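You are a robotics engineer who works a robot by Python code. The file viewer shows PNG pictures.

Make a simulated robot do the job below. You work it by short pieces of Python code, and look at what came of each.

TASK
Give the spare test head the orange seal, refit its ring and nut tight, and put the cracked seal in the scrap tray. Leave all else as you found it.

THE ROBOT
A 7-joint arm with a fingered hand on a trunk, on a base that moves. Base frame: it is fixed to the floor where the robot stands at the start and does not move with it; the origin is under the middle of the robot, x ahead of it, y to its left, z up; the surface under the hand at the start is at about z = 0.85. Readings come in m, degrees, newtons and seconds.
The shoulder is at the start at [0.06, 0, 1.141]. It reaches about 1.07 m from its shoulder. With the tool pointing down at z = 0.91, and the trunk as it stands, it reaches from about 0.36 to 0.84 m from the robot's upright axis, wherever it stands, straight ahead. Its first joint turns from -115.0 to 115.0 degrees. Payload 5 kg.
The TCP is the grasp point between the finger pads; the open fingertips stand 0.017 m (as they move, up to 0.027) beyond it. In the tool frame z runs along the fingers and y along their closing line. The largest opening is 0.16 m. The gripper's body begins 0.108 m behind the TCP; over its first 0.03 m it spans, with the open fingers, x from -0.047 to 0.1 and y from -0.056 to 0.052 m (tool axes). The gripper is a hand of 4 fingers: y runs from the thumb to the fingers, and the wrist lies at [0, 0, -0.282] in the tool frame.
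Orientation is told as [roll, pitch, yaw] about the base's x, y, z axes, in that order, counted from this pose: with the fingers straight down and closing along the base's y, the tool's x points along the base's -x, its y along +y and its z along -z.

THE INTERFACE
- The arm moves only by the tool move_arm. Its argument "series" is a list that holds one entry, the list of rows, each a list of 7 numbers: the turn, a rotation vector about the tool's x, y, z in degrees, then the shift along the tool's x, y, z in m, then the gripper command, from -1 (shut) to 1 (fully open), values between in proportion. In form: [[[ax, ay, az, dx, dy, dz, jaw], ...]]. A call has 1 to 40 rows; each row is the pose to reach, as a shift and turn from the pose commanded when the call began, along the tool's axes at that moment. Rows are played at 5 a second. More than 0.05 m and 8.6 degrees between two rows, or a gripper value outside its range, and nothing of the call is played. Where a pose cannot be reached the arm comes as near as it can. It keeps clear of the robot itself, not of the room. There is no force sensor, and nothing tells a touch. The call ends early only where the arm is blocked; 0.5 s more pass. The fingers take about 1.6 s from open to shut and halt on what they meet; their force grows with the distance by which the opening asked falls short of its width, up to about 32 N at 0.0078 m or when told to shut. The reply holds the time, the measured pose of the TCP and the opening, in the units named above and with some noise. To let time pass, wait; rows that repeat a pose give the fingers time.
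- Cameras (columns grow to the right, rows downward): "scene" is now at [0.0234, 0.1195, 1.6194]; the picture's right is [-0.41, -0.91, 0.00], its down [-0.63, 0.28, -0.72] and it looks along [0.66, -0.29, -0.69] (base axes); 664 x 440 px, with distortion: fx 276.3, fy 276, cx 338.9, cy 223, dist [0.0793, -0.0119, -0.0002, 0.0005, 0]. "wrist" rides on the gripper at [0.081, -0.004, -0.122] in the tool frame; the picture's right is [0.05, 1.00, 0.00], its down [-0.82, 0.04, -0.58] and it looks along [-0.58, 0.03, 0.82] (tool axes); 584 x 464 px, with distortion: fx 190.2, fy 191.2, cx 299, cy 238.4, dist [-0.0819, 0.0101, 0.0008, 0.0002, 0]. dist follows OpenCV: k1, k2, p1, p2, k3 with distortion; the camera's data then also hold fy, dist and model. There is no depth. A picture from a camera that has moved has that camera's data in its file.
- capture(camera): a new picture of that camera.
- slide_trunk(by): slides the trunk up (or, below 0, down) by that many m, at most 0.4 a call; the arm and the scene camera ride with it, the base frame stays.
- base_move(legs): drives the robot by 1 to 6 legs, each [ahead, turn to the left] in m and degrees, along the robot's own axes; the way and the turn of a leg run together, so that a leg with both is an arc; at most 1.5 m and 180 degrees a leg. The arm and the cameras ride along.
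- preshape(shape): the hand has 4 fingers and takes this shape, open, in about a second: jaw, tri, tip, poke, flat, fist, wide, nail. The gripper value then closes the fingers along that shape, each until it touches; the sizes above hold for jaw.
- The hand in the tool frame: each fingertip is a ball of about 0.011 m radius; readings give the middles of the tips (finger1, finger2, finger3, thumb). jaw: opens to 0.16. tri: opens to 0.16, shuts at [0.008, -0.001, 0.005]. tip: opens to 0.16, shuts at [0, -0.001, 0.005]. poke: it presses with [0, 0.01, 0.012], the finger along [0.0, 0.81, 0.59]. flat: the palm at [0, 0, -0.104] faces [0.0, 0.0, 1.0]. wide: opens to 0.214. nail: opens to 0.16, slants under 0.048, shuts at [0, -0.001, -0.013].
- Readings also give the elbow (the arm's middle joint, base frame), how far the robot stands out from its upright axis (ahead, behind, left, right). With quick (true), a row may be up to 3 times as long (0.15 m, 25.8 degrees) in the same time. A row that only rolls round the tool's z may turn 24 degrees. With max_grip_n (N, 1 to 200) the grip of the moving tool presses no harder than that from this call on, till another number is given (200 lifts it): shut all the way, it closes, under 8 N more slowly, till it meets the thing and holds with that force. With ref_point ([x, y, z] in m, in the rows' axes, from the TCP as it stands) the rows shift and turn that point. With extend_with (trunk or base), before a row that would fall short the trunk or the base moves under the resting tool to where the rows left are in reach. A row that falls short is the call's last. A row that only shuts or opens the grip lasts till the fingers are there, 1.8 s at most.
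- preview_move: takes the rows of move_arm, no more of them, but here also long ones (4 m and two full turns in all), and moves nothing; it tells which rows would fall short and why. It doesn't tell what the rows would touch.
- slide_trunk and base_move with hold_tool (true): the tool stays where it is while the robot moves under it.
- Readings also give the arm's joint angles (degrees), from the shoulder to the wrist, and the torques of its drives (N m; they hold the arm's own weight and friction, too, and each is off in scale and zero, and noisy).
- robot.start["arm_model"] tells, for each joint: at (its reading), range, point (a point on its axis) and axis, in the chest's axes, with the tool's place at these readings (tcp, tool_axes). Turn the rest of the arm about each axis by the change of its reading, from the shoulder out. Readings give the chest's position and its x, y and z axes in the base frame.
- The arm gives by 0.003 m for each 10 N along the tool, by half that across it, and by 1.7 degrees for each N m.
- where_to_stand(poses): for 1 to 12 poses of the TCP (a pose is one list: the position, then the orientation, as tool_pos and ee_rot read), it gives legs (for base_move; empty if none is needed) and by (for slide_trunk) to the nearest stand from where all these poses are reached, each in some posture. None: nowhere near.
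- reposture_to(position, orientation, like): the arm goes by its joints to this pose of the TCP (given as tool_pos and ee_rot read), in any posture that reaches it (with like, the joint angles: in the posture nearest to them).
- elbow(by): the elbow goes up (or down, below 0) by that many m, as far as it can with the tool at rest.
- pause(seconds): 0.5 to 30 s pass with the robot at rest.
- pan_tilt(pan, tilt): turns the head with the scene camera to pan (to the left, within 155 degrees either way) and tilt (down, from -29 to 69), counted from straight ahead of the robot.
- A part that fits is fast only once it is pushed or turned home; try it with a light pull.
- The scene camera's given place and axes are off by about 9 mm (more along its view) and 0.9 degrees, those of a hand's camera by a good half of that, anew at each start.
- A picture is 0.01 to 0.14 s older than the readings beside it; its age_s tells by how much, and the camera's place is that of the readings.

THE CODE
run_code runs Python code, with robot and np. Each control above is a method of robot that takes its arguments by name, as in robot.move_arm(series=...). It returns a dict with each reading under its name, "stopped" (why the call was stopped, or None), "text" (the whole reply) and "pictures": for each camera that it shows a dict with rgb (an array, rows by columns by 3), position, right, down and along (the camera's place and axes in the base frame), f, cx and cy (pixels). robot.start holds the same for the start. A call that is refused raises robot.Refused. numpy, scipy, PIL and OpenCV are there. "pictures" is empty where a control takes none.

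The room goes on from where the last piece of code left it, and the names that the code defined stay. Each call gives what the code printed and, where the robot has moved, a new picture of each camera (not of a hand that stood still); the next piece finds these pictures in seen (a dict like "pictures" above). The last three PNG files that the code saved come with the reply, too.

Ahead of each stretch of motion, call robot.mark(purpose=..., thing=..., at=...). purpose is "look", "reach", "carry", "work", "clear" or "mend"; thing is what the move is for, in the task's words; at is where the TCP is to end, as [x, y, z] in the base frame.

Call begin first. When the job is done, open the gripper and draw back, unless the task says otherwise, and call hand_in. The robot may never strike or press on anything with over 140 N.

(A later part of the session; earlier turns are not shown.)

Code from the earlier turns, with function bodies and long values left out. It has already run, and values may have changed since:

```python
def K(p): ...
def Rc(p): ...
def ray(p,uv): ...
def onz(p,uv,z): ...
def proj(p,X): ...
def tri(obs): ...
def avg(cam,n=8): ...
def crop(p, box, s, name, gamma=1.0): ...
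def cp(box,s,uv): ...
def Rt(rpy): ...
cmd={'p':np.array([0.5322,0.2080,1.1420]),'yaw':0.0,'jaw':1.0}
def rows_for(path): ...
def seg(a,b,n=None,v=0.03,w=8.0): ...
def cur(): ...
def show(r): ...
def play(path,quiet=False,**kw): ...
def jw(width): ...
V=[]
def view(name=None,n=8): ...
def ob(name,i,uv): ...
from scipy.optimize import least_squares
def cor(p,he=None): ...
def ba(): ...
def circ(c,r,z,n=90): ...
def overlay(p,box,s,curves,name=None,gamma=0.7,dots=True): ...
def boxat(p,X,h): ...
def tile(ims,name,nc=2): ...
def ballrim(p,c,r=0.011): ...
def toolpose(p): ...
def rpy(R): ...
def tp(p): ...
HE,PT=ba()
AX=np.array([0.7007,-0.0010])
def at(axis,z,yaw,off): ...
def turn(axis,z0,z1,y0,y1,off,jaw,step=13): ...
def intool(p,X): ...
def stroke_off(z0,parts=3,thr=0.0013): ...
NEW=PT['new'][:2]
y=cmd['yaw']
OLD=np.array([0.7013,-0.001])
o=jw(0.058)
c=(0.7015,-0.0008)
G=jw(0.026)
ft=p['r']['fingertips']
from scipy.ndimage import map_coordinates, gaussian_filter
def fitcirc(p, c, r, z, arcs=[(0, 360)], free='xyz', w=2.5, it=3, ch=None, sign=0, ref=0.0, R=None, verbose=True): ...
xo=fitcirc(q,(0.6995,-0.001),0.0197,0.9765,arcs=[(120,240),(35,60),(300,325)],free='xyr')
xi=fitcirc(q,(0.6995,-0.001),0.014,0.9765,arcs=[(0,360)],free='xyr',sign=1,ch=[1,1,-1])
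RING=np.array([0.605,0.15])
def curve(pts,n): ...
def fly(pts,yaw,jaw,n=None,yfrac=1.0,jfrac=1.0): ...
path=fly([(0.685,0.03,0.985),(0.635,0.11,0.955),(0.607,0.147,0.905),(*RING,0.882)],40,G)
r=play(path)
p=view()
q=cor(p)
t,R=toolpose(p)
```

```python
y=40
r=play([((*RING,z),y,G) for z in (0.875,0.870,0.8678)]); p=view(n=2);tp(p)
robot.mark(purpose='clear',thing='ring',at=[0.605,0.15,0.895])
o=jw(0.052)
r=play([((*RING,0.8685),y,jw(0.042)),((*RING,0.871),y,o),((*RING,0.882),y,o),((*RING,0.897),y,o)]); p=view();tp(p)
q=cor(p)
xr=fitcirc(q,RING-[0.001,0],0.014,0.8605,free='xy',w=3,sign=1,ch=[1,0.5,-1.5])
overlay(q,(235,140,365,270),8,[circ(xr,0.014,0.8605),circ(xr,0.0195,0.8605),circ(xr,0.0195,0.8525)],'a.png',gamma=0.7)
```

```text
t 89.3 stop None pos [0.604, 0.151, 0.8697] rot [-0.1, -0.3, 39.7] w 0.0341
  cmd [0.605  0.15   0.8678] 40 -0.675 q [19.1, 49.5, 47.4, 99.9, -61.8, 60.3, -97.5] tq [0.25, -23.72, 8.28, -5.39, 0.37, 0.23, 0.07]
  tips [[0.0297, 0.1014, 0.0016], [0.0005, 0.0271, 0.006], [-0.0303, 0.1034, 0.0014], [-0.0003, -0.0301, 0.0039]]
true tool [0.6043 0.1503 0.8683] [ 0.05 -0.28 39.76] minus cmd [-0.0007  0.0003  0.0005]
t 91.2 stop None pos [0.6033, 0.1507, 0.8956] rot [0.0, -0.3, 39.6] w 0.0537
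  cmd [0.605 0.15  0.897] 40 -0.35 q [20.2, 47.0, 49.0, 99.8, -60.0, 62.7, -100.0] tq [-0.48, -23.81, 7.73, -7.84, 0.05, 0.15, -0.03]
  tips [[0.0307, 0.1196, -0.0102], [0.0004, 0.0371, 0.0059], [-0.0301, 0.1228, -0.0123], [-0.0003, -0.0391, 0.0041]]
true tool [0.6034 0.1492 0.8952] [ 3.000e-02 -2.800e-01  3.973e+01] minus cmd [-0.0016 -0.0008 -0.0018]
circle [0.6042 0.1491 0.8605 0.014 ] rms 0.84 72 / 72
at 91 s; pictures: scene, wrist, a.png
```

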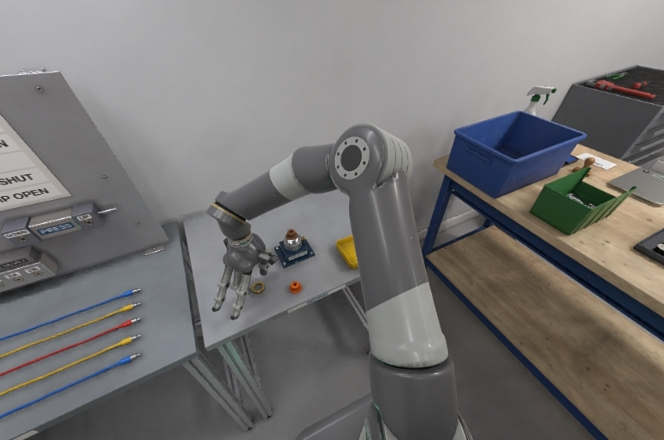

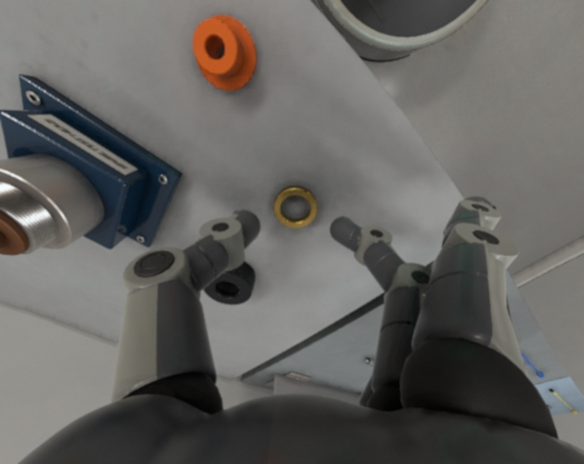

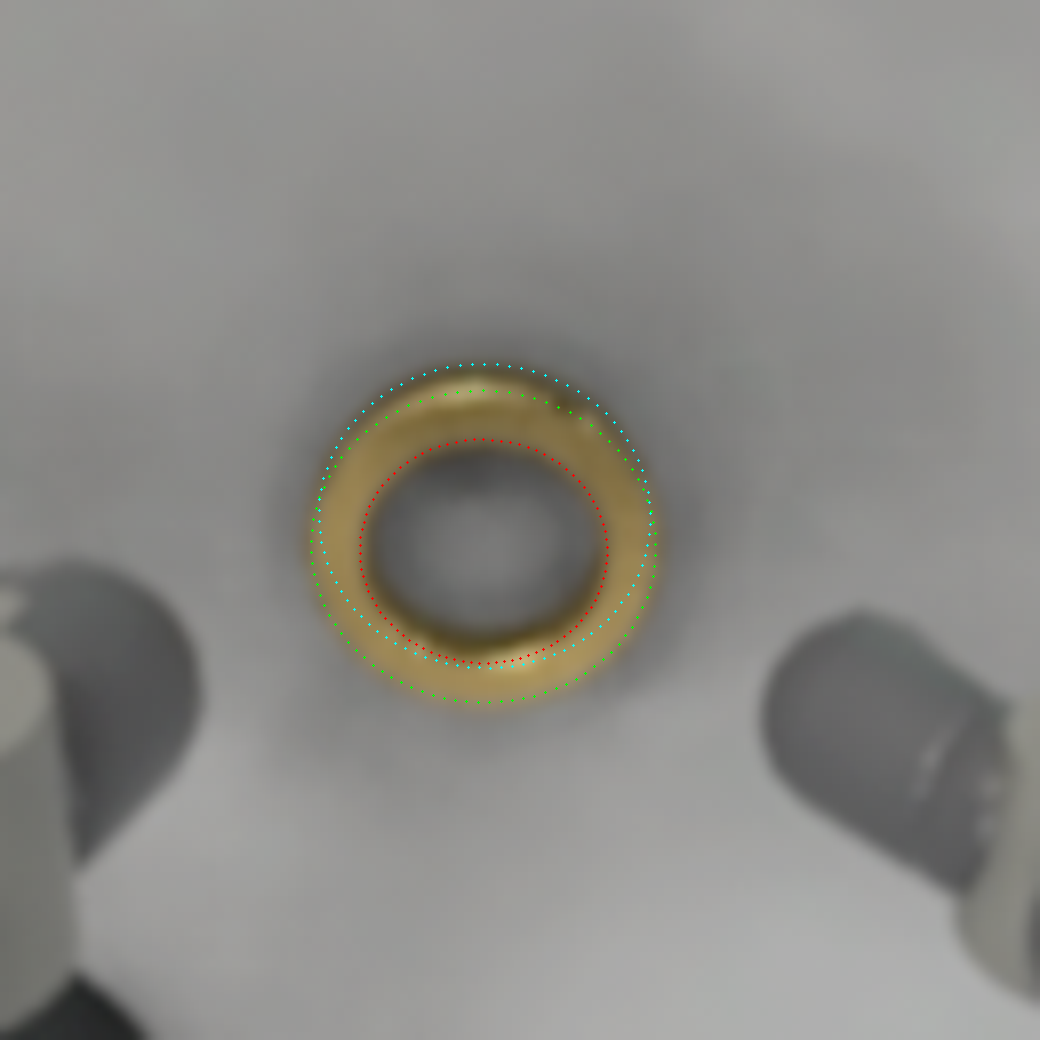

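```python
RINGP=np.array([0.6044,0.1494])
robot.mark(purpose='reach',thing='cracked seal',at=[0.7013,-0.001,0.9595])
c=(0.7018,-0.0008)
path=fly([(0.618,0.13,0.955),(0.66,0.062,0.992),(0.694,0.01,0.99),(*c,0.974),(*c,0.9595)],40,jw(0.046),n=11)
r=play(path)
p=view();tp(p)
q=cor(p);t,R=toolpose(p);ft=p['r']['fingertips']
xs=fitcirc(q,OLD,0.0125,0.9595,arcs=[(0,360)],free='xyr',w=3)
print(intool(p,xs[:3]))
overlay(q,(215,115,385,275),8,[circ(xs,xs[3],0.9595),circ(xs,0.02,0.9415),np.array([PT[k] for k in PT]),ballrim(q,t+R@np.array(ft[1])),ballrim(q,t+R@np.array(ft[3]))],'a.png',gamma=0.7)
```

```text
t 93.9 stop None pos [0.6997, -0.0003, 0.9573] rot [0.1, 0.1, 39.9] w 0.0478
  cmd [ 7.018e-01 -8.000e-04  9.595e-01] 40 -0.425 q [28.5, 49.8, 46.8, 80.1, -59.7, 78.3, -128.8] tq [-0.43, -27.08, 7.79, -8.69, 0.14, 0.03, 0.04]
  tips [[0.0302, 0.1212, -0.0115], [0.0, 0.0346, 0.0061], [-0.0303, 0.1246, -0.0151], [-0.0001, -0.036, 0.0034]]
true tool [ 7.011e-01 -9.000e-04  9.576e-01] [ 0.04  0.17 39.8 ] minus cmd [-0.0007 -0.0001 -0.0019]
circle [ 0.7002 -0.0015  0.9595  0.0129] rms 0.98 68 / 72
[ 0.0010598   0.00014795 -0.00193855]
at 94 s; pictures: scene, wrist, a.png
```

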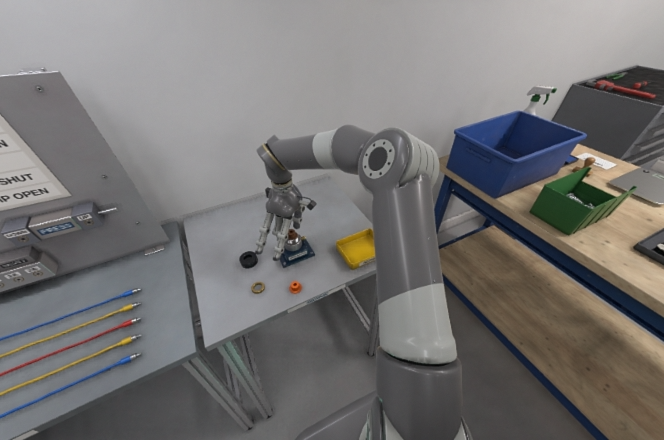

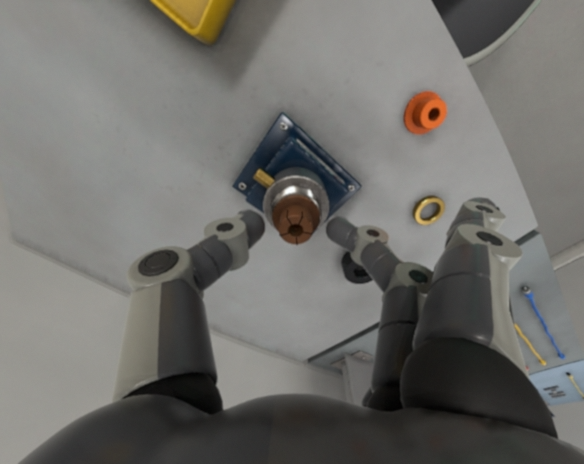

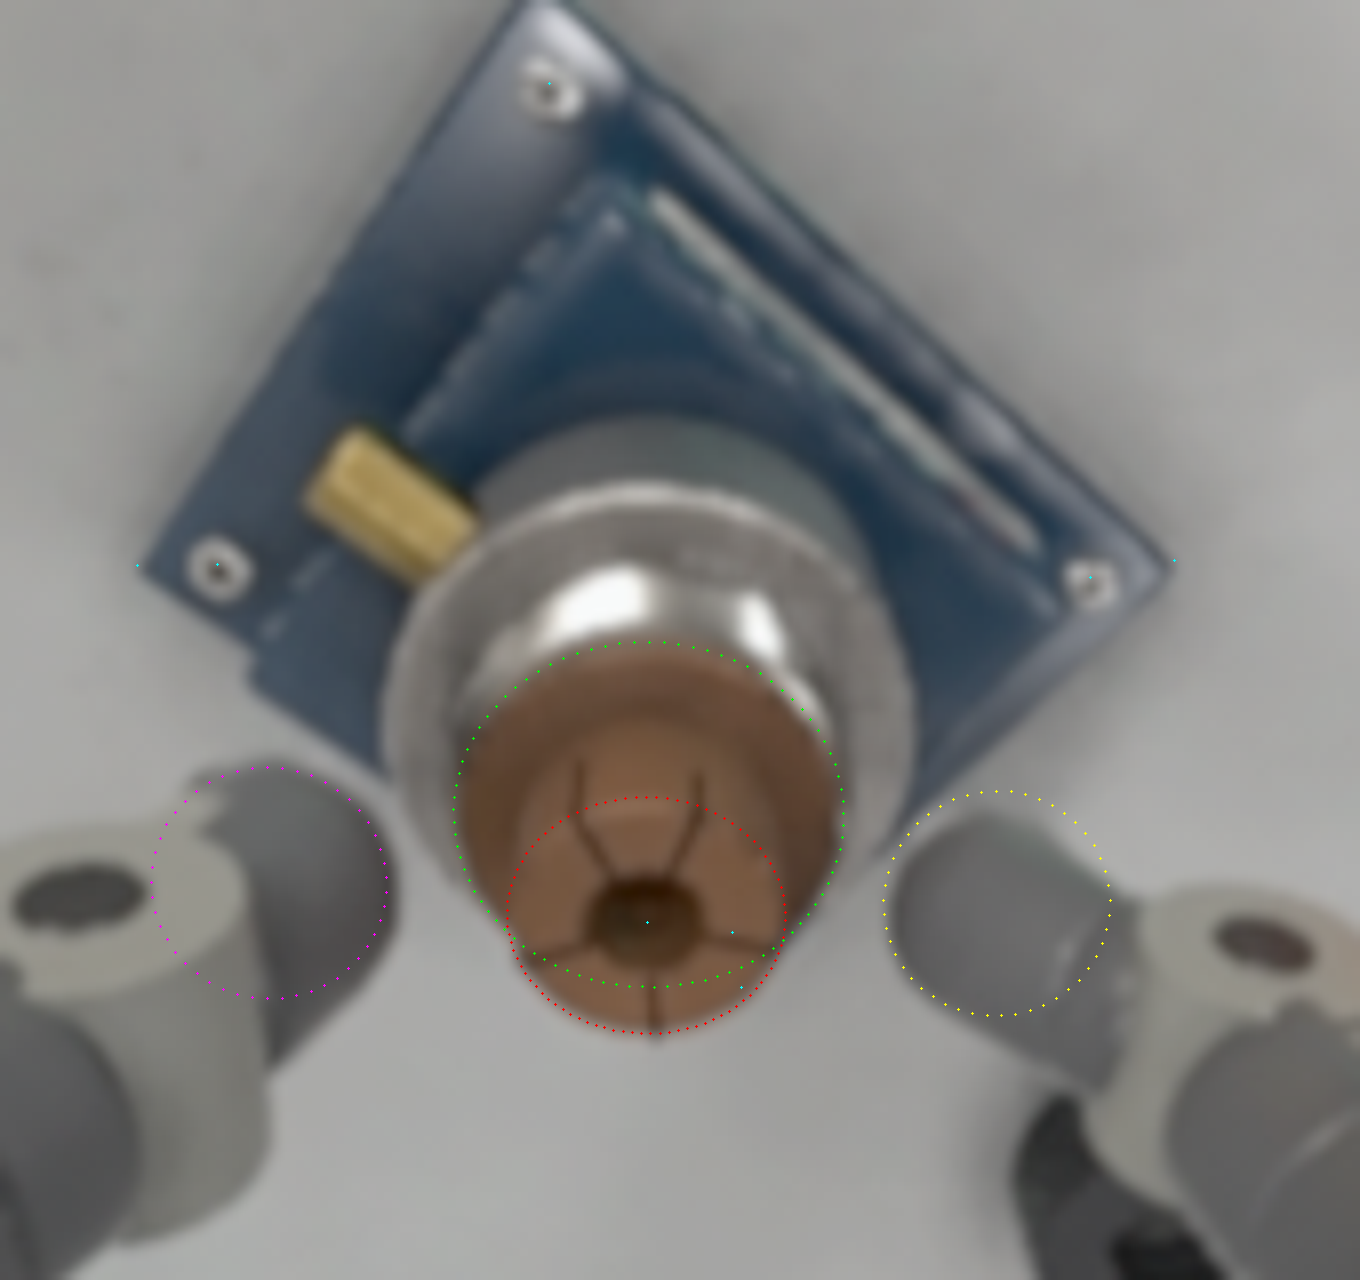

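```python
cmd['p']=cmd['p']+np.array([-0.0008,0,-0.0015])
c=(0.7008,-0.001);y=40;G=jw(0.010)
r=play([((*c,0.9586),y,jw(0.032)),((*c,0.9586),y,G)],max_grip_n=22)
p=view(n=3);tp(p)
robot.mark(purpose='carry',thing='cracked seal',at=[0.58,-0.09,0.872])
r=play([((*c,z),y,G) for z in (0.9605,0.963,0.966,0.970)])
p=view();tp(p)
q=cor(p);t,R=toolpose(p);ft=p['r']['fingertips']
overlay(q,(215,115,385,275),8,[circ(AX,0.013,0.9595+0.0114),circ(AX,0.02,0.9415+0.0114),np.array([PT[k] for k in PT])],'a.png',gamma=0.7)
```

```text
t 95.6 stop None pos [0.7005, -0.0003, 0.9578] rot [0.0, 0.1, 39.9] w 0.0267
  cmd [ 0.7008 -0.001   0.9586] 40 -0.875 q [28.5, 49.6, 46.8, 80.3, -59.7, 78.2, -128.7] tq [-0.3, -28.33, 7.95, -9.34, 0.15, 0.2, 0.07]
  tips [[0.0297, 0.1111, -0.0047], [-0.0003, 0.0188, 0.0041], [-0.0296, 0.1125, -0.0047], [-0.0006, -0.0224, 0.0033]]
true tool [ 0.7002 -0.0012  0.9586] [-0.14  0.18 39.91] minus cmd [-0.0006 -0.0002  0.    ]
t 97.1 stop None pos [0.6985, 0.0, 0.9685] rot [0.0, 0.1, 39.9] w 0.0266
  cmd [ 0.7008 -0.001   0.97  ] 40 -0.875 q [28.7, 48.7, 47.0, 79.8, -59.3, 79.5, -129.7] tq [-0.64, -28.26, 8.14, -8.82, 0.27, 0.25, 0.01]
  tips [[0.0301, 0.0937, 0.0042], [0.0006, 0.0203, 0.0041], [-0.0303, 0.0945, 0.0044], [-0.0006, -0.0224, 0.0033]]
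true tool [ 7.002e-01 -2.000e-04  9.707e-01] [-0.08  0.06 39.75] minus cmd [-0.0006  0.0008  0.0007]
at 97 s; pictures: scene, wrist, a.png
```

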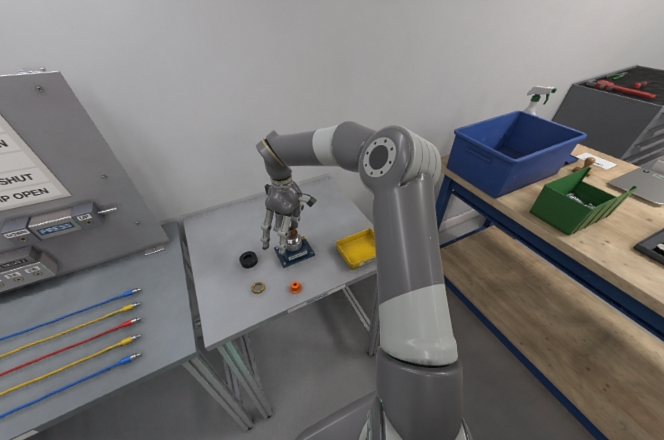

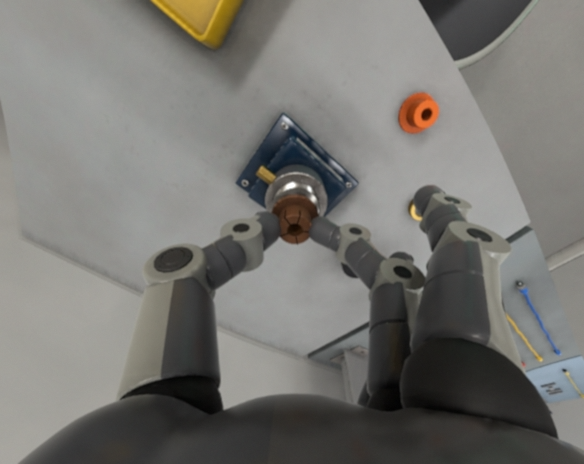

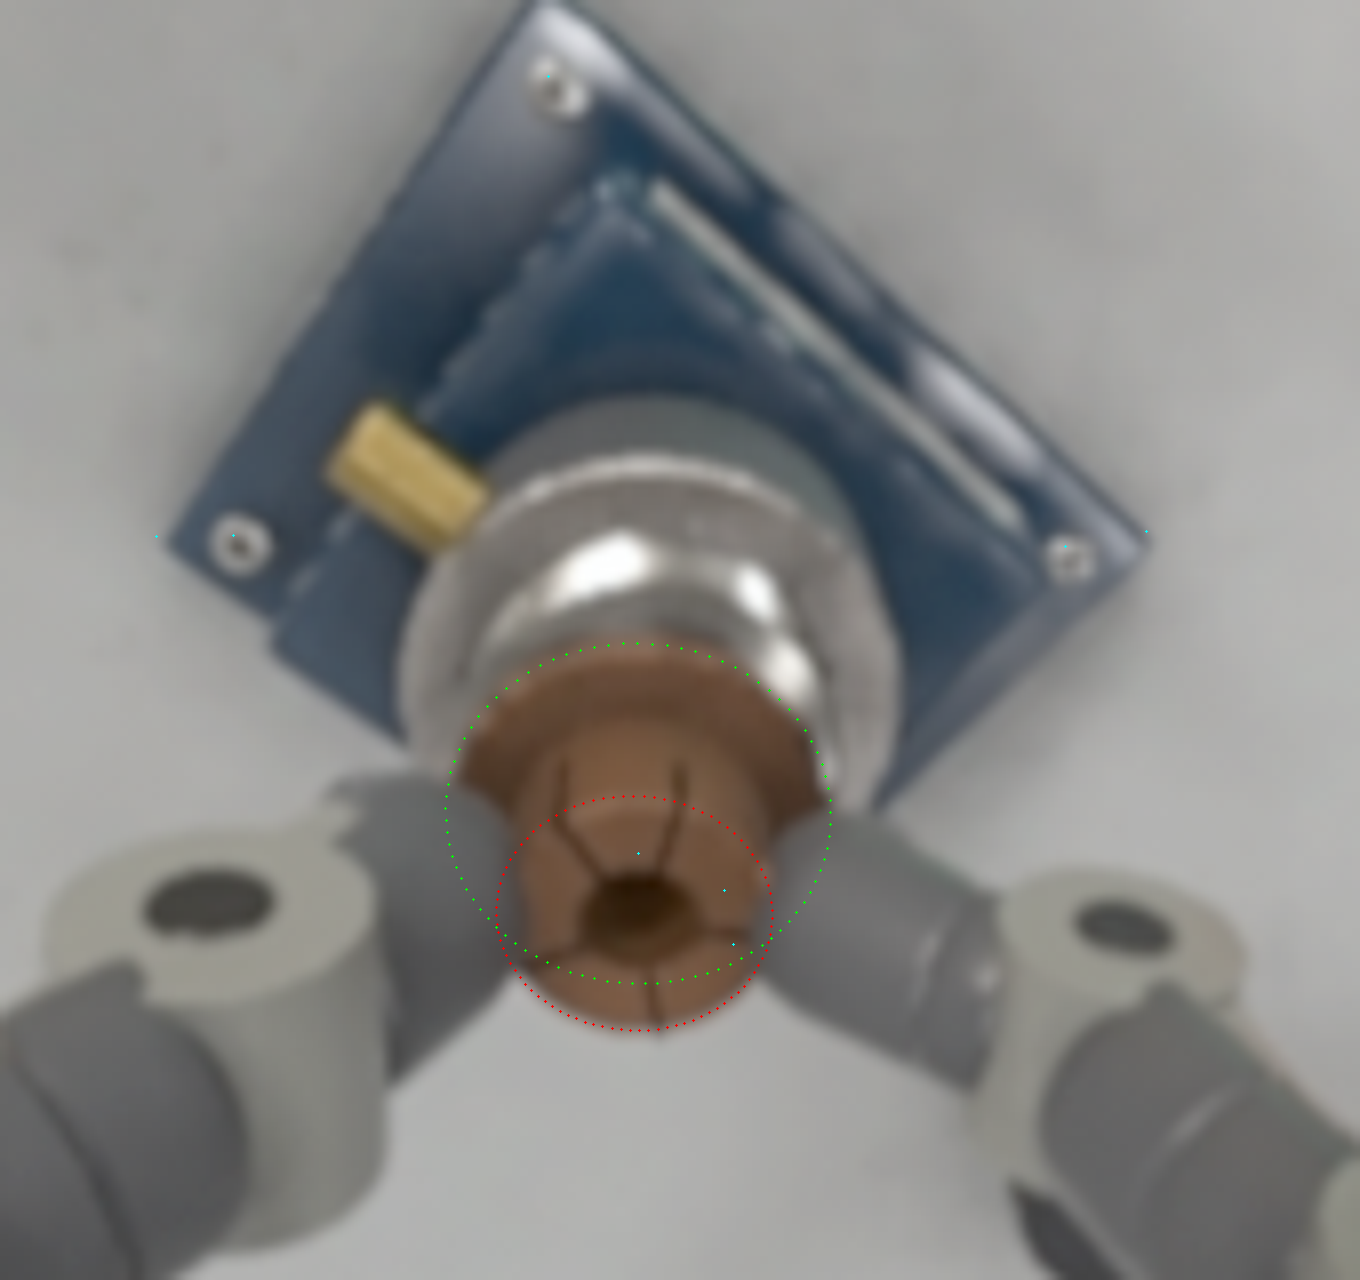

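```python
PARK=np.array([0.585,-0.08])
path=fly([(*c,0.985),(0.69,-0.01,0.994),(0.65,-0.04,0.985),(0.615,-0.062,0.955)],55,G,n=7)
r=play(path)
p=view();tp(p);q=cor(p)
bx=boxat(q,[*AX,0.925],45);print(bx)
overlay(q,bx,12,[np.array([PT[k] for k in PT]),circ(AX,0.022,0.938)],'a.png')
Sx=avg('scene',12);crop(Sx,(265,210,325,275),14,'b.png',0.7)
```

```text
t 98.8 stop None pos [0.6163, -0.0618, 0.9561] rot [0.2, -0.2, 54.9] w 0.0266
  cmd [ 0.615 -0.062  0.955] 55 -0.875 q [44.7, 41.9, 52.9, 99.1, -57.3, 69.3, -141.8] tq [-0.87, -21.92, 7.67, -8.68, 0.06, 0.24, 0.03]
  tips [[0.0301, 0.0937, 0.0042], [0.0006, 0.0203, 0.0041], [-0.0303, 0.0945, 0.0044], [-0.0006, -0.0224, 0.0033]]
true tool [ 0.6151 -0.0607  0.9564] [ 0.16 -0.12 54.69] minus cmd [0.0001 0.0013 0.0014]
(np.int64(217), np.int64(239), np.int64(307), np.int64(329))
at 99 s; pictures: scene, wrist, a.png, b.png
```

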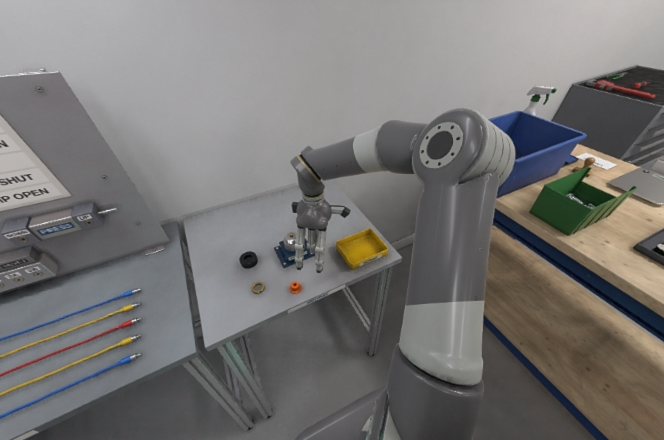

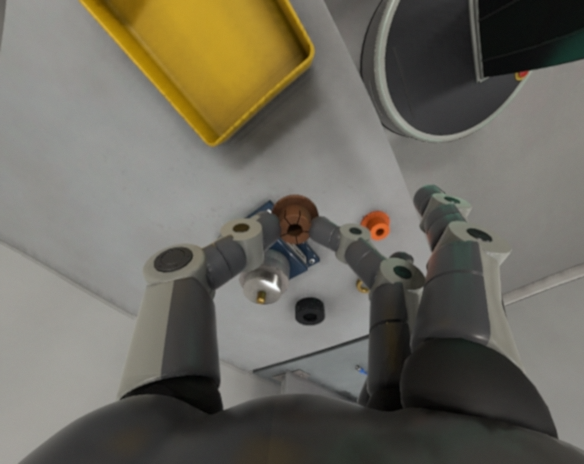

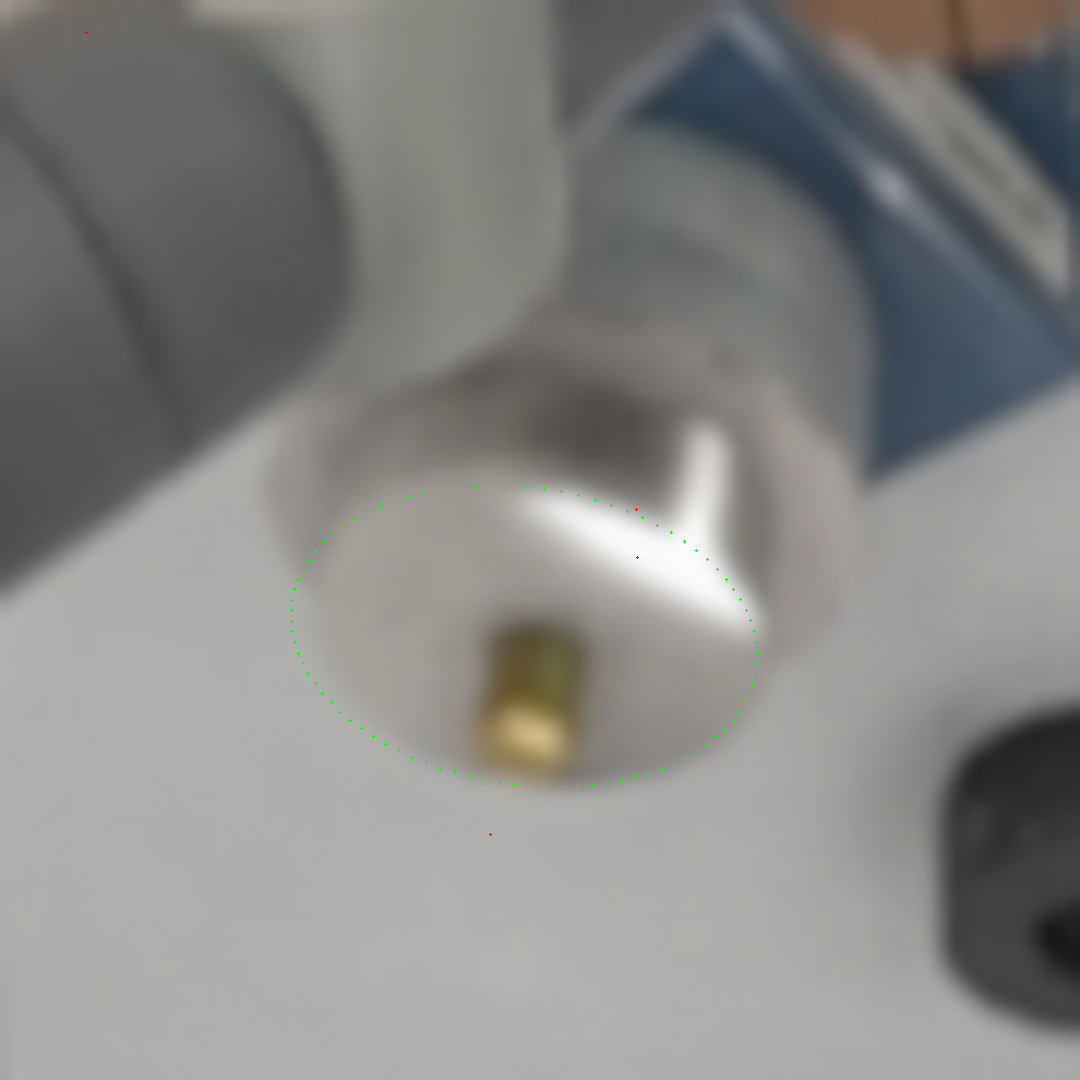

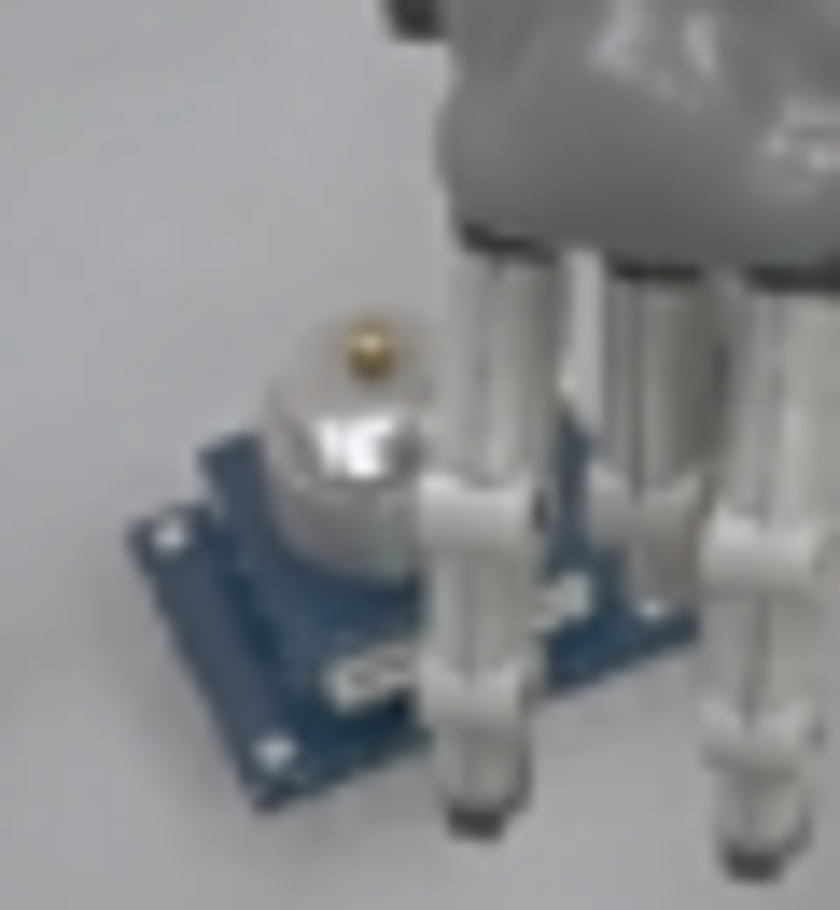

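```python
iseat=len(V)-1
path=fly([(0.592,-0.076,0.915),(*PARK,0.888),(*PARK,0.877)],58,G,n=5)+[((*PARK,0.873),58,G),((*PARK,0.8718),58,G)]
r=play(path);p=view(n=2);tp(p)
robot.mark(purpose='reach',thing='orange seal',at=[0.554,0.041,0.8735])
o=jw(0.05)
path=[((*PARK,0.873),58,jw(0.034)),((*PARK,0.876),58,o),((*PARK,0.892),58,o),((0.581,-0.066,0.912),56,o),((0.573,-0.035,0.92),52,o),((0.564,0.0,0.92),48,o),((0.557,0.028,0.914),44,o),((0.554,0.041,0.902),40,o)]
r=play(path);p=view();tp(p);q=cor(p)
xs=fitcirc(q,NEW,0.013,0.874,arcs=[(0,360)],free='xy',w=3)
xh=fitcirc(q,xs[:2],0.0055,0.874,arcs=[(0,360)],free='xyr',w=2)
print(intool(p,xh[:3]))
overlay(q,(250,160,340,250),12,[circ(xs,0.013,0.874),circ(xh,xh[3],0.874),circ(xh,0.02,0.856)],'a.png',gamma=0.9)
```

```text
t 100.5 stop None pos [0.5837, -0.0782, 0.8734] rot [0.2, 0.0, 57.9] w 0.0266
  cmd [ 0.585  -0.08    0.8718] 58 -0.875 q [45.7, 46.2, 48.5, 106.3, -60.8, 57.6, -137.4] tq [-0.63, -22.29, 7.47, -6.35, 0.0, 0.36, 0.01]
  tips [[0.0301, 0.0937, 0.0042], [0.0006, 0.0203, 0.0041], [-0.0303, 0.0945, 0.0044], [-0.0006, -0.0224, 0.0033]]
true tool [ 0.5846 -0.0799  0.873 ] [ 1.200e-01 -4.000e-02  5.783e+01] minus cmd [-0.0004  0.0001  0.0012]
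t 102.5 stop None pos [0.5537, 0.042, 0.9037] rot [-0.1, 0.1, 40.0] w 0.0498
  cmd [0.554 0.041 0.902] 40 -0.375 q [35.7, 38.8, 50.5, 113.0, -55.8, 55.8, -107.0] tq [-0.35, -21.53, 7.2, -6.91, 0.02, 0.26, -0.01]
  tips [[0.0303, 0.1243, -0.0144], [-0.0003, 0.035, 0.0065], [-0.0293, 0.1254, -0.0151], [-0.0006, -0.0366, 0.0046]]
true tool [0.5537 0.0407 0.9039] [-4.000e-02  8.000e-02  4.001e+01] minus cmd [-0.0003 -0.0003  0.0019]
circle [0.5541 0.042  0.874  0.013 ] rms 0.67 69 / 72
circle [0.5545 0.042  0.874  0.0055] rms 0.19 72 / 72
[-0.00152528  0.0004639   0.02988284]
at 103 s; pictures: scene, wrist, a.png
```

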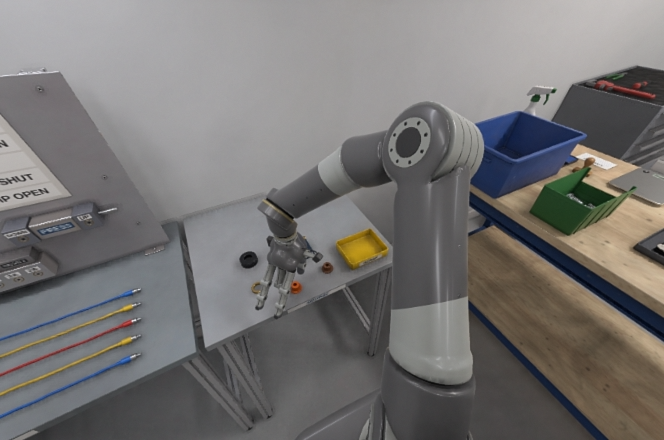

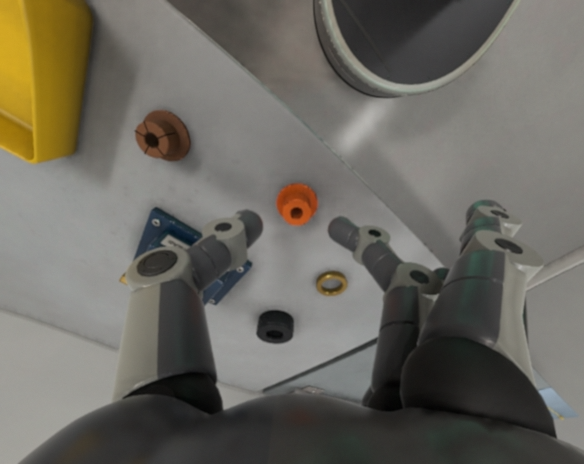

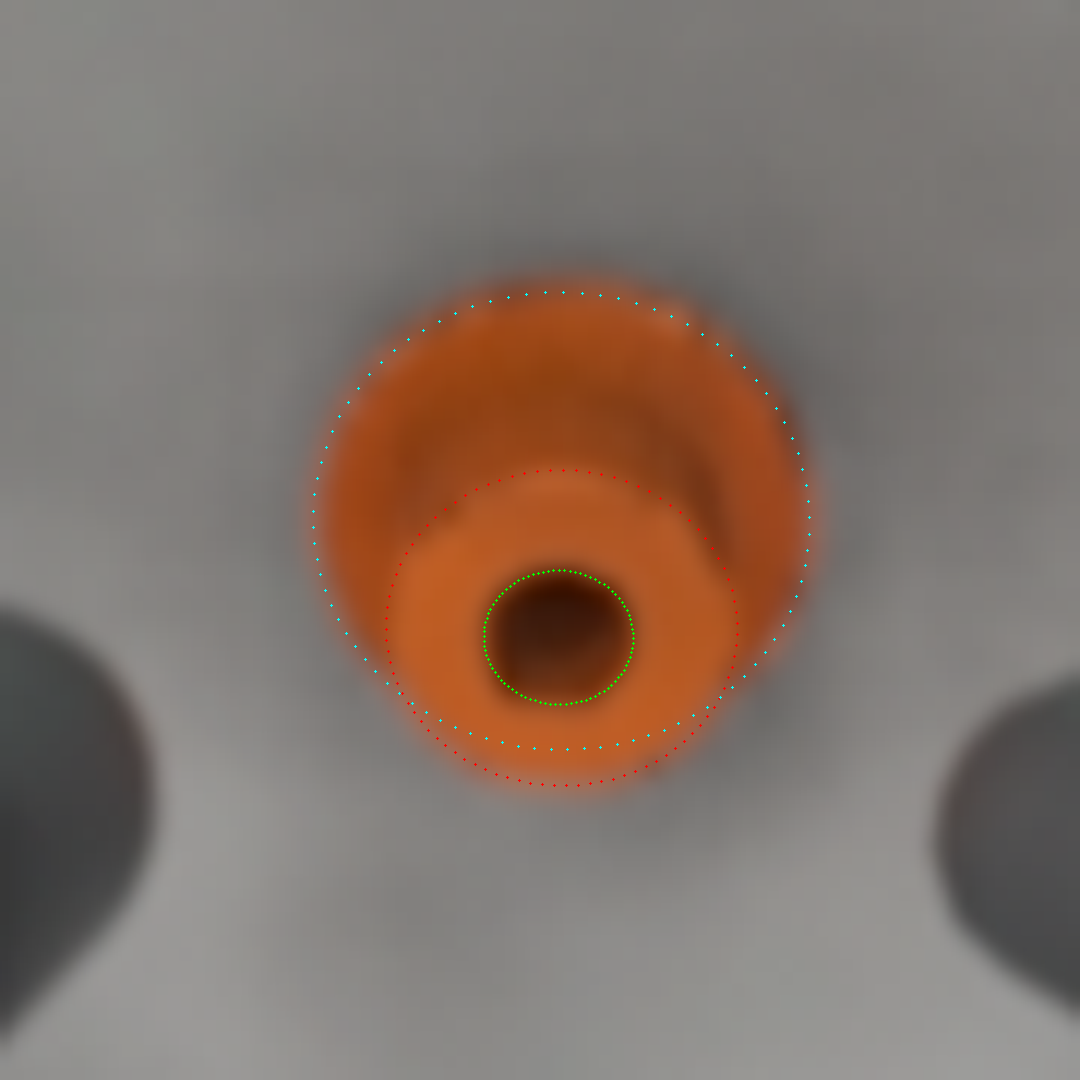

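```python
cmd['p']=cmd['p']+np.array([-0.0003,0,0.0013])
c=(0.5543,0.0416);y=40;G=jw(0.010)
r=play([((*c,0.889),y,jw(0.048)),((*c,0.879),y,jw(0.046)),((*c,0.8737),y,jw(0.044)),((*c,0.8737),y,jw(0.032))],max_grip_n=18,quiet=True)
r=play([((*c,0.8737),y,G)])
p=view();tp(p);q=cor(p)
xh=fitcirc(q,c,0.0055,0.874,arcs=[(0,360)],free='xy',w=3)
print(intool(p,xh[:3]))
overlay(q,(250,175,340,265),12,[circ(xh,0.013,0.874),circ(xh,xh[3],0.874),circ(xh,0.02,0.856),circ(xh,0.02,0.8525)],'a.png',gamma=0.9)
```

```text
t 105.5 stop None pos [0.5534, 0.042, 0.8733] rot [0.1, -0.2, 40.1] w 0.0222
  cmd [0.5543 0.0416 0.8737] 40 -0.875 q [34.5, 42.1, 48.7, 113.3, -58.8, 53.0, -103.6] tq [-0.53, -20.93, 7.53, -7.1, 0.04, 0.05, 0.09]
  tips [[0.0307, 0.1081, -0.003], [0.0006, 0.0203, 0.0069], [-0.03, 0.1097, -0.0026], [0.0002, -0.0223, 0.0031]]
true tool [0.5537 0.0408 0.8741] [ 0.13 -0.1  40.03] minus cmd [-0.0006 -0.0008  0.0004]
circle [0.5551 0.0415 0.874  0.0055] rms 0.23 72 / 72
[-0.00156054 -0.00040631  0.00014771]
at 105 s; pictures: scene, wrist, a.png
```

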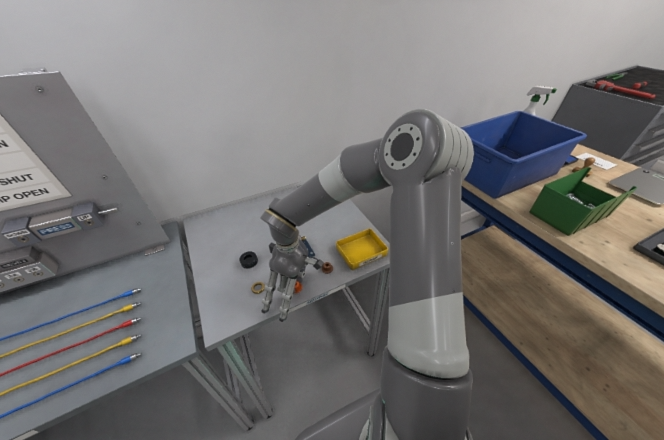

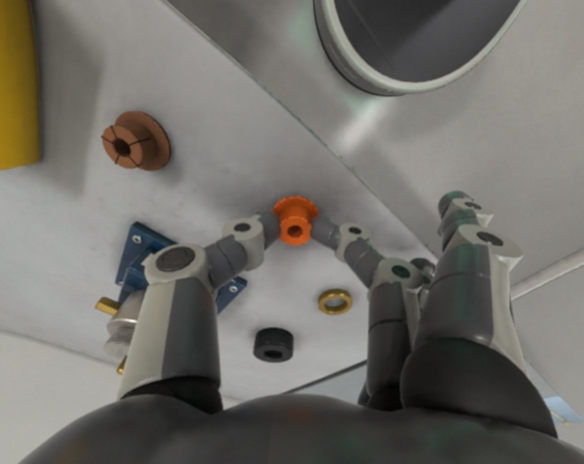

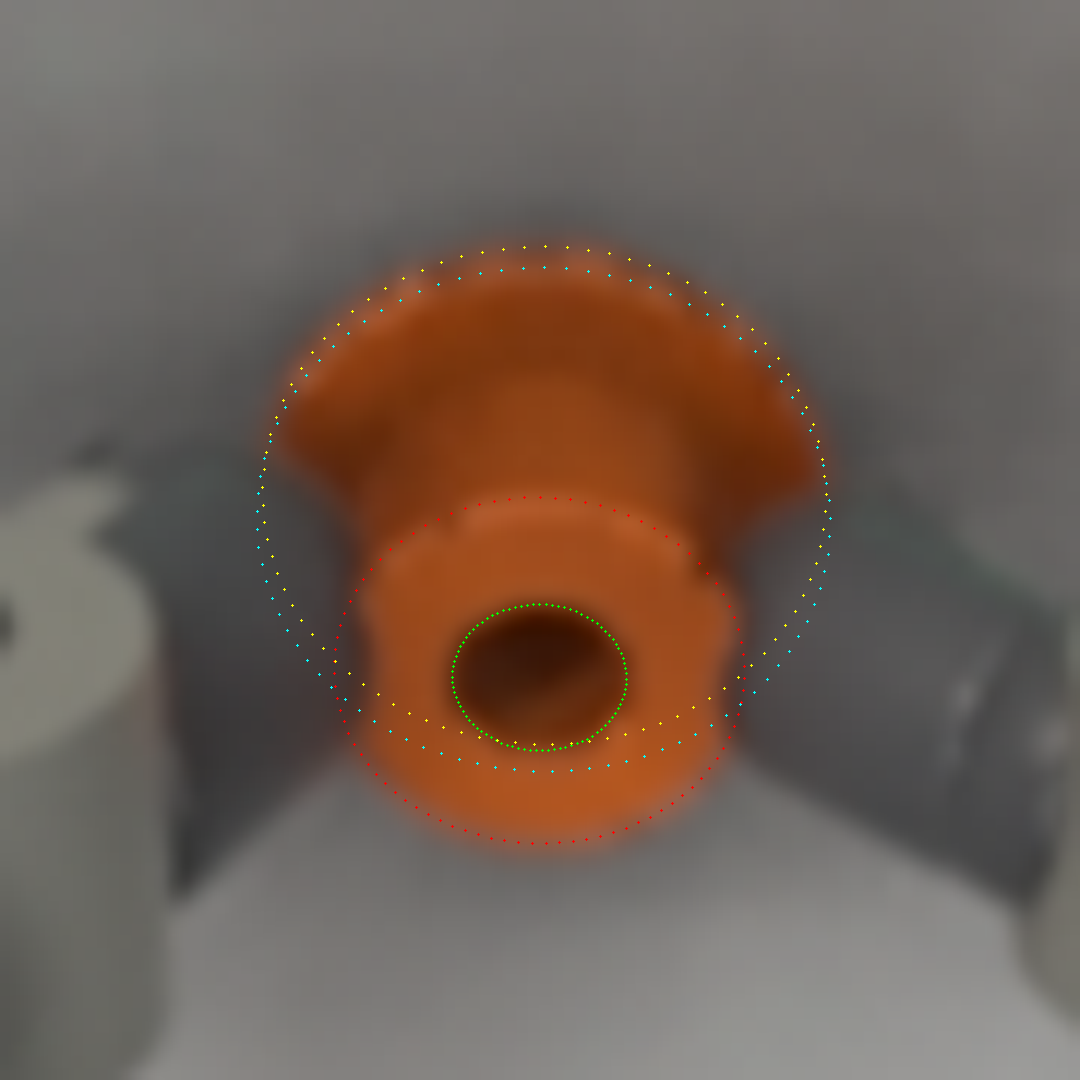

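```python
robot.mark(purpose='carry',thing='orange seal',at=[0.700,-0.001,0.9595])
soff=(-0.0013,-0.0004)
T=at(AX,0.975,40,soff)
path=fly([(0.556,0.041,0.905),(0.59,0.032,0.965),(0.65,0.013,0.992),(T[0]-0.006,T[1]+0.002,0.988),T],40,G,n=11)
r=play(path)
p=view(n=12);tp(p);q=cor(p);t,R=toolpose(p)
def screws(q,names):
    # centre of each screw head, from its bright ring
    out={}
    g=q['rgb'].astype(float).mean(2)
    for k in names:
        uv=proj(q,PT[k])[0]
        for _ in range(6):
            u0,v0=uv.round().astype(int);vv,uu=np.mgrid[v0-8:v0+9,u0-8:u0+9];w=g[v0-8:v0+9,u0-8:u0+9]
            rr=np.hypot(uu-uv[0],vv-uv[1]);bg=np.median(w[(rr>5.5)&(rr<7.5)]);w=np.clip((w-bg)/45,0,1)*(rr<5.5)
            uv=np.array([(w*uu).sum(),(w*vv).sum()])/w.sum()
        out[k]=uv
    return out
sc=screws(q,['sNR','sFR','sNL'])
for k,uv in sc.items(): print(k,(onz(q,uv,PT[k][2])-PT[k]).round(4))
xb=fitcirc(q,AX,0.03,0.921,arcs=[(-75,-50),(-25,80)],free='xy',w=3)
cS=t+R@np.array([soff[0],soff[1],0.0001])
xh=fitcirc(q,cS,0.0055,cS[2],free='xy',w=3)
xf=fitcirc(q,cS,0.02,cS[2]-0.0215,arcs=[(-50,50)],free='xy',w=2.5)
print(intool(p,xh[:3]),intool(p,xf[:3]),intool(p,xb[:3]))
overlay(q,(225,115,375,265),9,[circ(xh,0.0055,xh[2]),circ(xh,0.013,xh[2]),circ(xh,0.02,xh[2]-0.0215),circ(xb,0.03,0.921),circ(xb,0.022,0.938),np.array([PT[k] for k in PT])],'a.png',gamma=0.8)
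```

```text
t 108.2 stop None pos [0.6984, 0.0005, 0.975] rot [0.2, -0.1, 40.1] w 0.0213
  cmd [ 0.6994 -0.0015  0.975 ] 40 -0.875 q [29.2, 48.6, 47.6, 80.0, -59.4, 79.9, -130.0] tq [0.52, -27.74, 8.02, -8.5, 0.25, 0.13, 0.16]
  tips [[0.0303, 0.095, 0.0047], [0.0006, 0.0203, 0.0069], [-0.0292, 0.0941, 0.0033], [0.0002, -0.0219, 0.0022]]
true tool [ 0.6989 -0.0014  0.9752] [8.000e-02 1.000e-02 4.004e+01] minus cmd [-0.0006  0.0002  0.0002]
sNR [-0.0037 -0.0017  0.    ]
sFR [0.0007 0.     0.    ]
sNL [-0.0017  0.0028  0.    ]
circle [ 0.7008 -0.0011  0.921   0.03  ] rms 0.61 26 / 26
circle [ 6.999e-01 -3.000e-04  9.751e-01  5.500e-03] rms 0.26 72 / 72
circle [ 7.004e-01 -8.000e-04  9.536e-01  2.000e-02] rms 0.25 20 / 20
[-0.00148704  0.00017451  0.00010078] [-0.00152296 -0.00055983  0.02159974] [-0.00169427 -0.00116913  0.05418414]
at 108 s; pictures: scene, wrist, a.png
```

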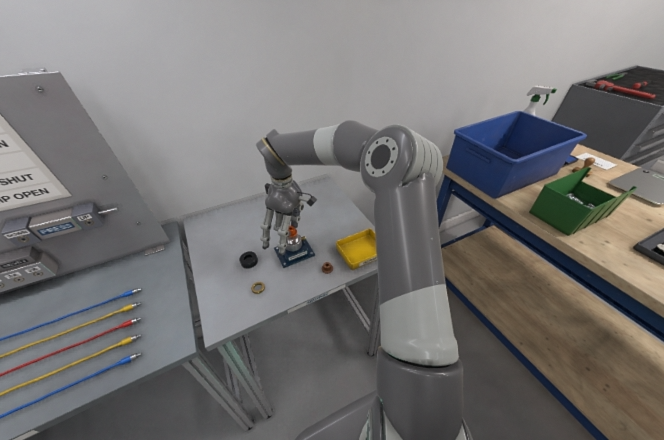

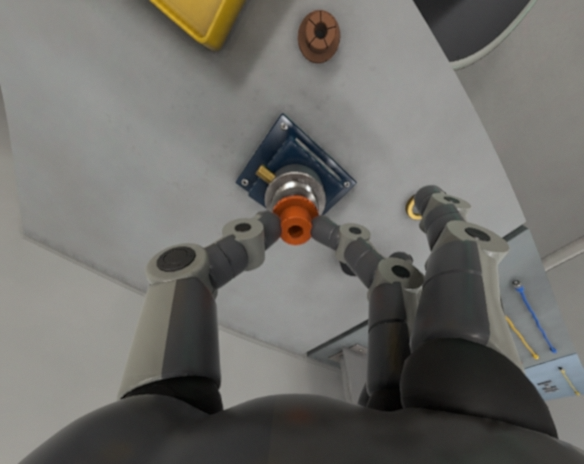

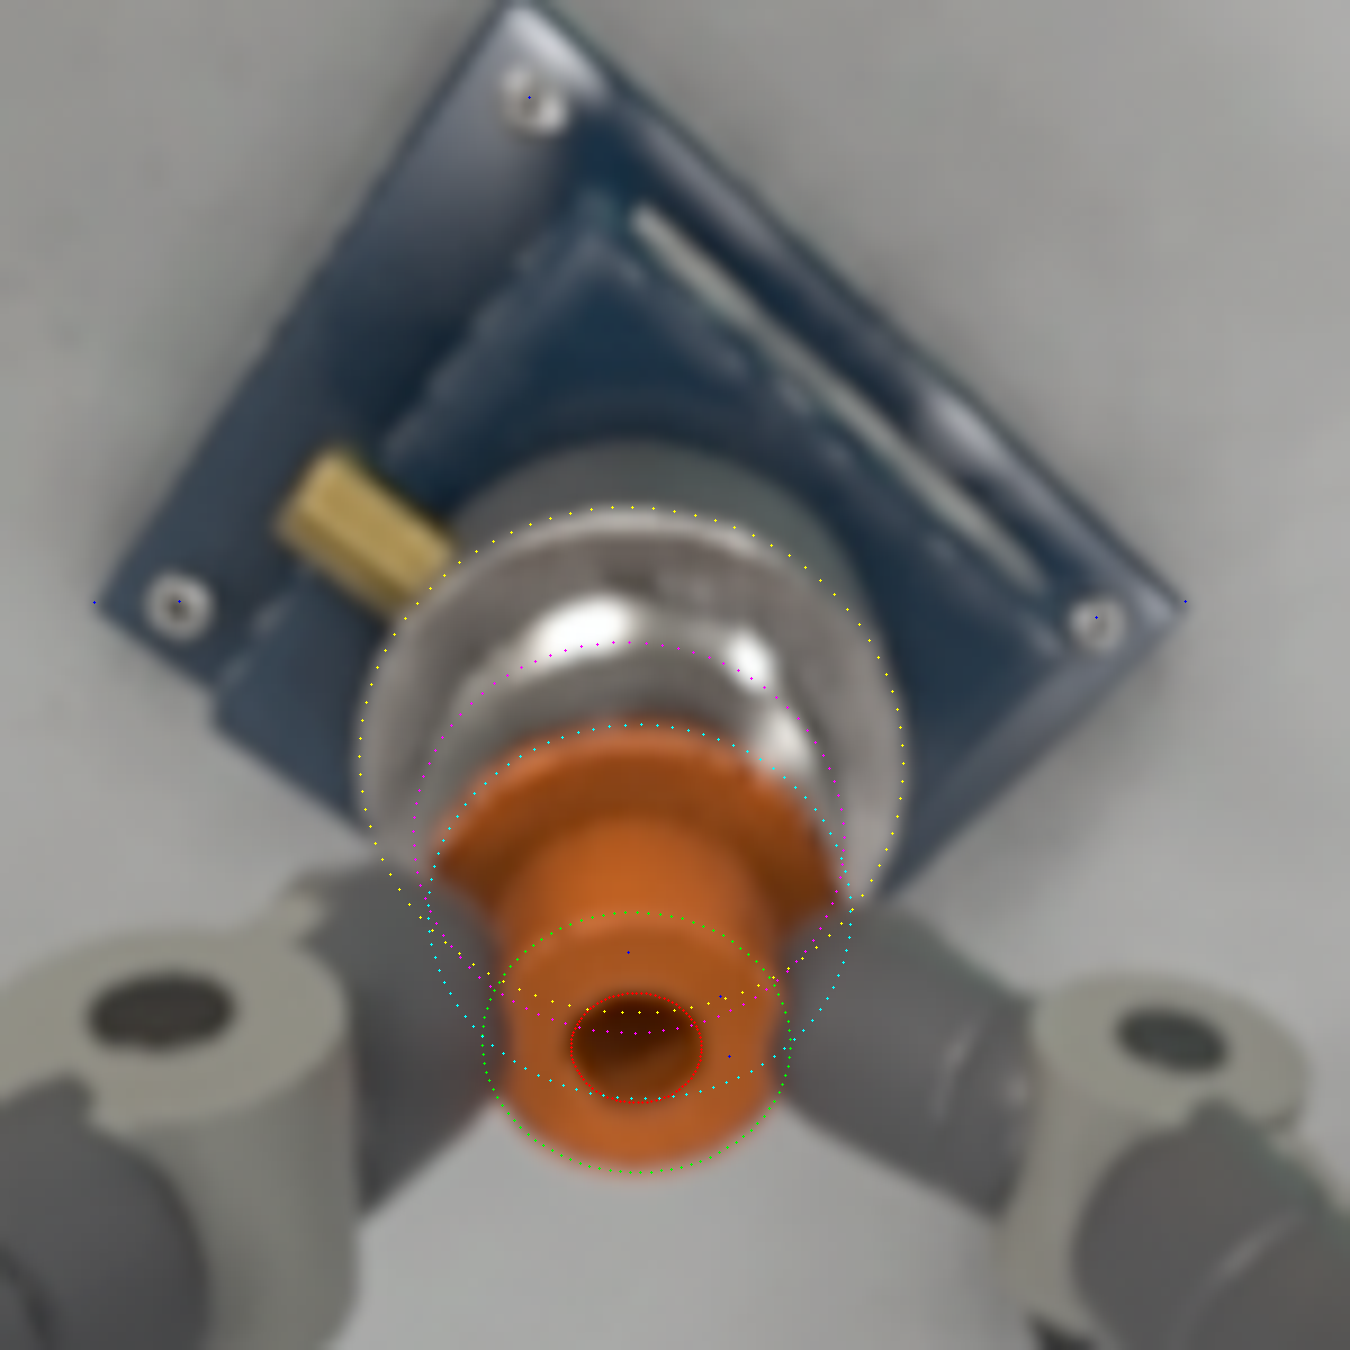

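```python
c=cmd['p'][:2]+np.array([0.0006,-0.0001])
r=play([((*c,z),40,G) for z in (0.973,0.9705,0.968,0.9655)])
p=view(n=6);tp(p);q=cor(p);t,R=toolpose(p)
cS=t+R@np.array([-0.0015,0,0.0001])
xh=fitcirc(q,cS,0.0055,cS[2],free='xy',w=3);xf=fitcirc(q,cS,0.02,cS[2]-0.0215,arcs=[(-50,50)],free='xy',w=2.5)
h=intool(p,xh[:3]);print(h,intool(p,xf[:3]))
if r['tool_pos'][2]<0.9675 and abs(h[0]+0.0015)<0.0008:
    robot.mark(purpose='work',thing='orange seal (press home)',at=[c[0],c[1],0.9595])
    r=play([((*c,z),40,G) for z in (0.9625,0.960,0.958,0.956)])
    p=view(n=6);tp(p);q=cor(p);t,R=toolpose(p)
    cS=t+R@np.array([-0.0015,0,0.0001])
    xh=fitcirc(q,cS,0.0055,cS[2],free='xy',w=3);xf=fitcirc(q,cS,0.02,cS[2]-0.0215,arcs=[(-50,50)],free='xy',w=2.5)
    print(intool(p,xh[:3]),intool(p,xf[:3]))
overlay(q,(225,115,375,265),9,[circ(AX,0.0055,0.9595),circ(AX,0.013,0.9595),circ(AX,0.02,0.938),circ(AX,0.03,0.921),np.array([PT[k] for k in PT])],'a.png',gamma=0.8)
```

```text
t 109.3 stop None pos [0.6996, -0.0004, 0.965] rot [0.1, -0.2, 40.1] w 0.0213
  cmd [ 0.7    -0.0016  0.9655] 40 -0.875 q [28.9, 49.3, 47.3, 80.2, -59.6, 78.7, -129.3] tq [-0.58, -28.21, 7.99, -9.59, 0.05, 0.16, 0.14]
  tips [[0.0303, 0.095, 0.0047], [0.0006, 0.0203, 0.0069], [-0.0292, 0.0941, 0.0033], [0.0002, -0.0219, 0.0022]]
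true tool [ 6.993e-01 -6.000e-04  9.639e-01] [ 0.14 -0.1  40.04] minus cmd [-0.0008  0.001  -0.0016]
circle [7.002e-01 4.000e-04 9.639e-01 5.500e-03] rms 0.25 72 / 72
circle [7.008e-01 1.000e-04 9.424e-01 2.000e-02] rms 0.17 19 / 20
[-0.0013655   0.00012514  0.00010007] [-0.00156611 -0.00049689  0.021599  ]
t 110.4 stop None pos [0.6997, -0.0002, 0.9573] rot [0.2, -0.2, 40.1] w 0.0213
  cmd [ 0.7    -0.0016  0.956 ] 40 -0.875 q [28.8, 49.9, 47.0, 80.3, -59.6, 77.9, -128.9] tq [-0.81, -25.52, 7.16, -7.48, 0.33, 0.22, 0.0]
  tips [[0.0303, 0.095, 0.0047], [0.0006, 0.0203, 0.0069], [-0.0292, 0.0941, 0.0033], [0.0002, -0.0219, 0.0022]]
true tool [ 0.7002 -0.0011  0.9567] [ 0.17 -0.06 40.18] minus cmd [0.0002 0.0006 0.0007]
circle [0.7015 0.     0.9566 0.0055] rms 0.26 72 / 72
circle [ 0.7015 -0.0018  0.9351  0.02  ] rms 1.16 17 / 20
[-1.69023118e-03  6.97185686e-06  1.00228200e-04] [-0.00048121 -0.00149266  0.02159466]
at 110 s; pictures: scene, wrist, a.png
```

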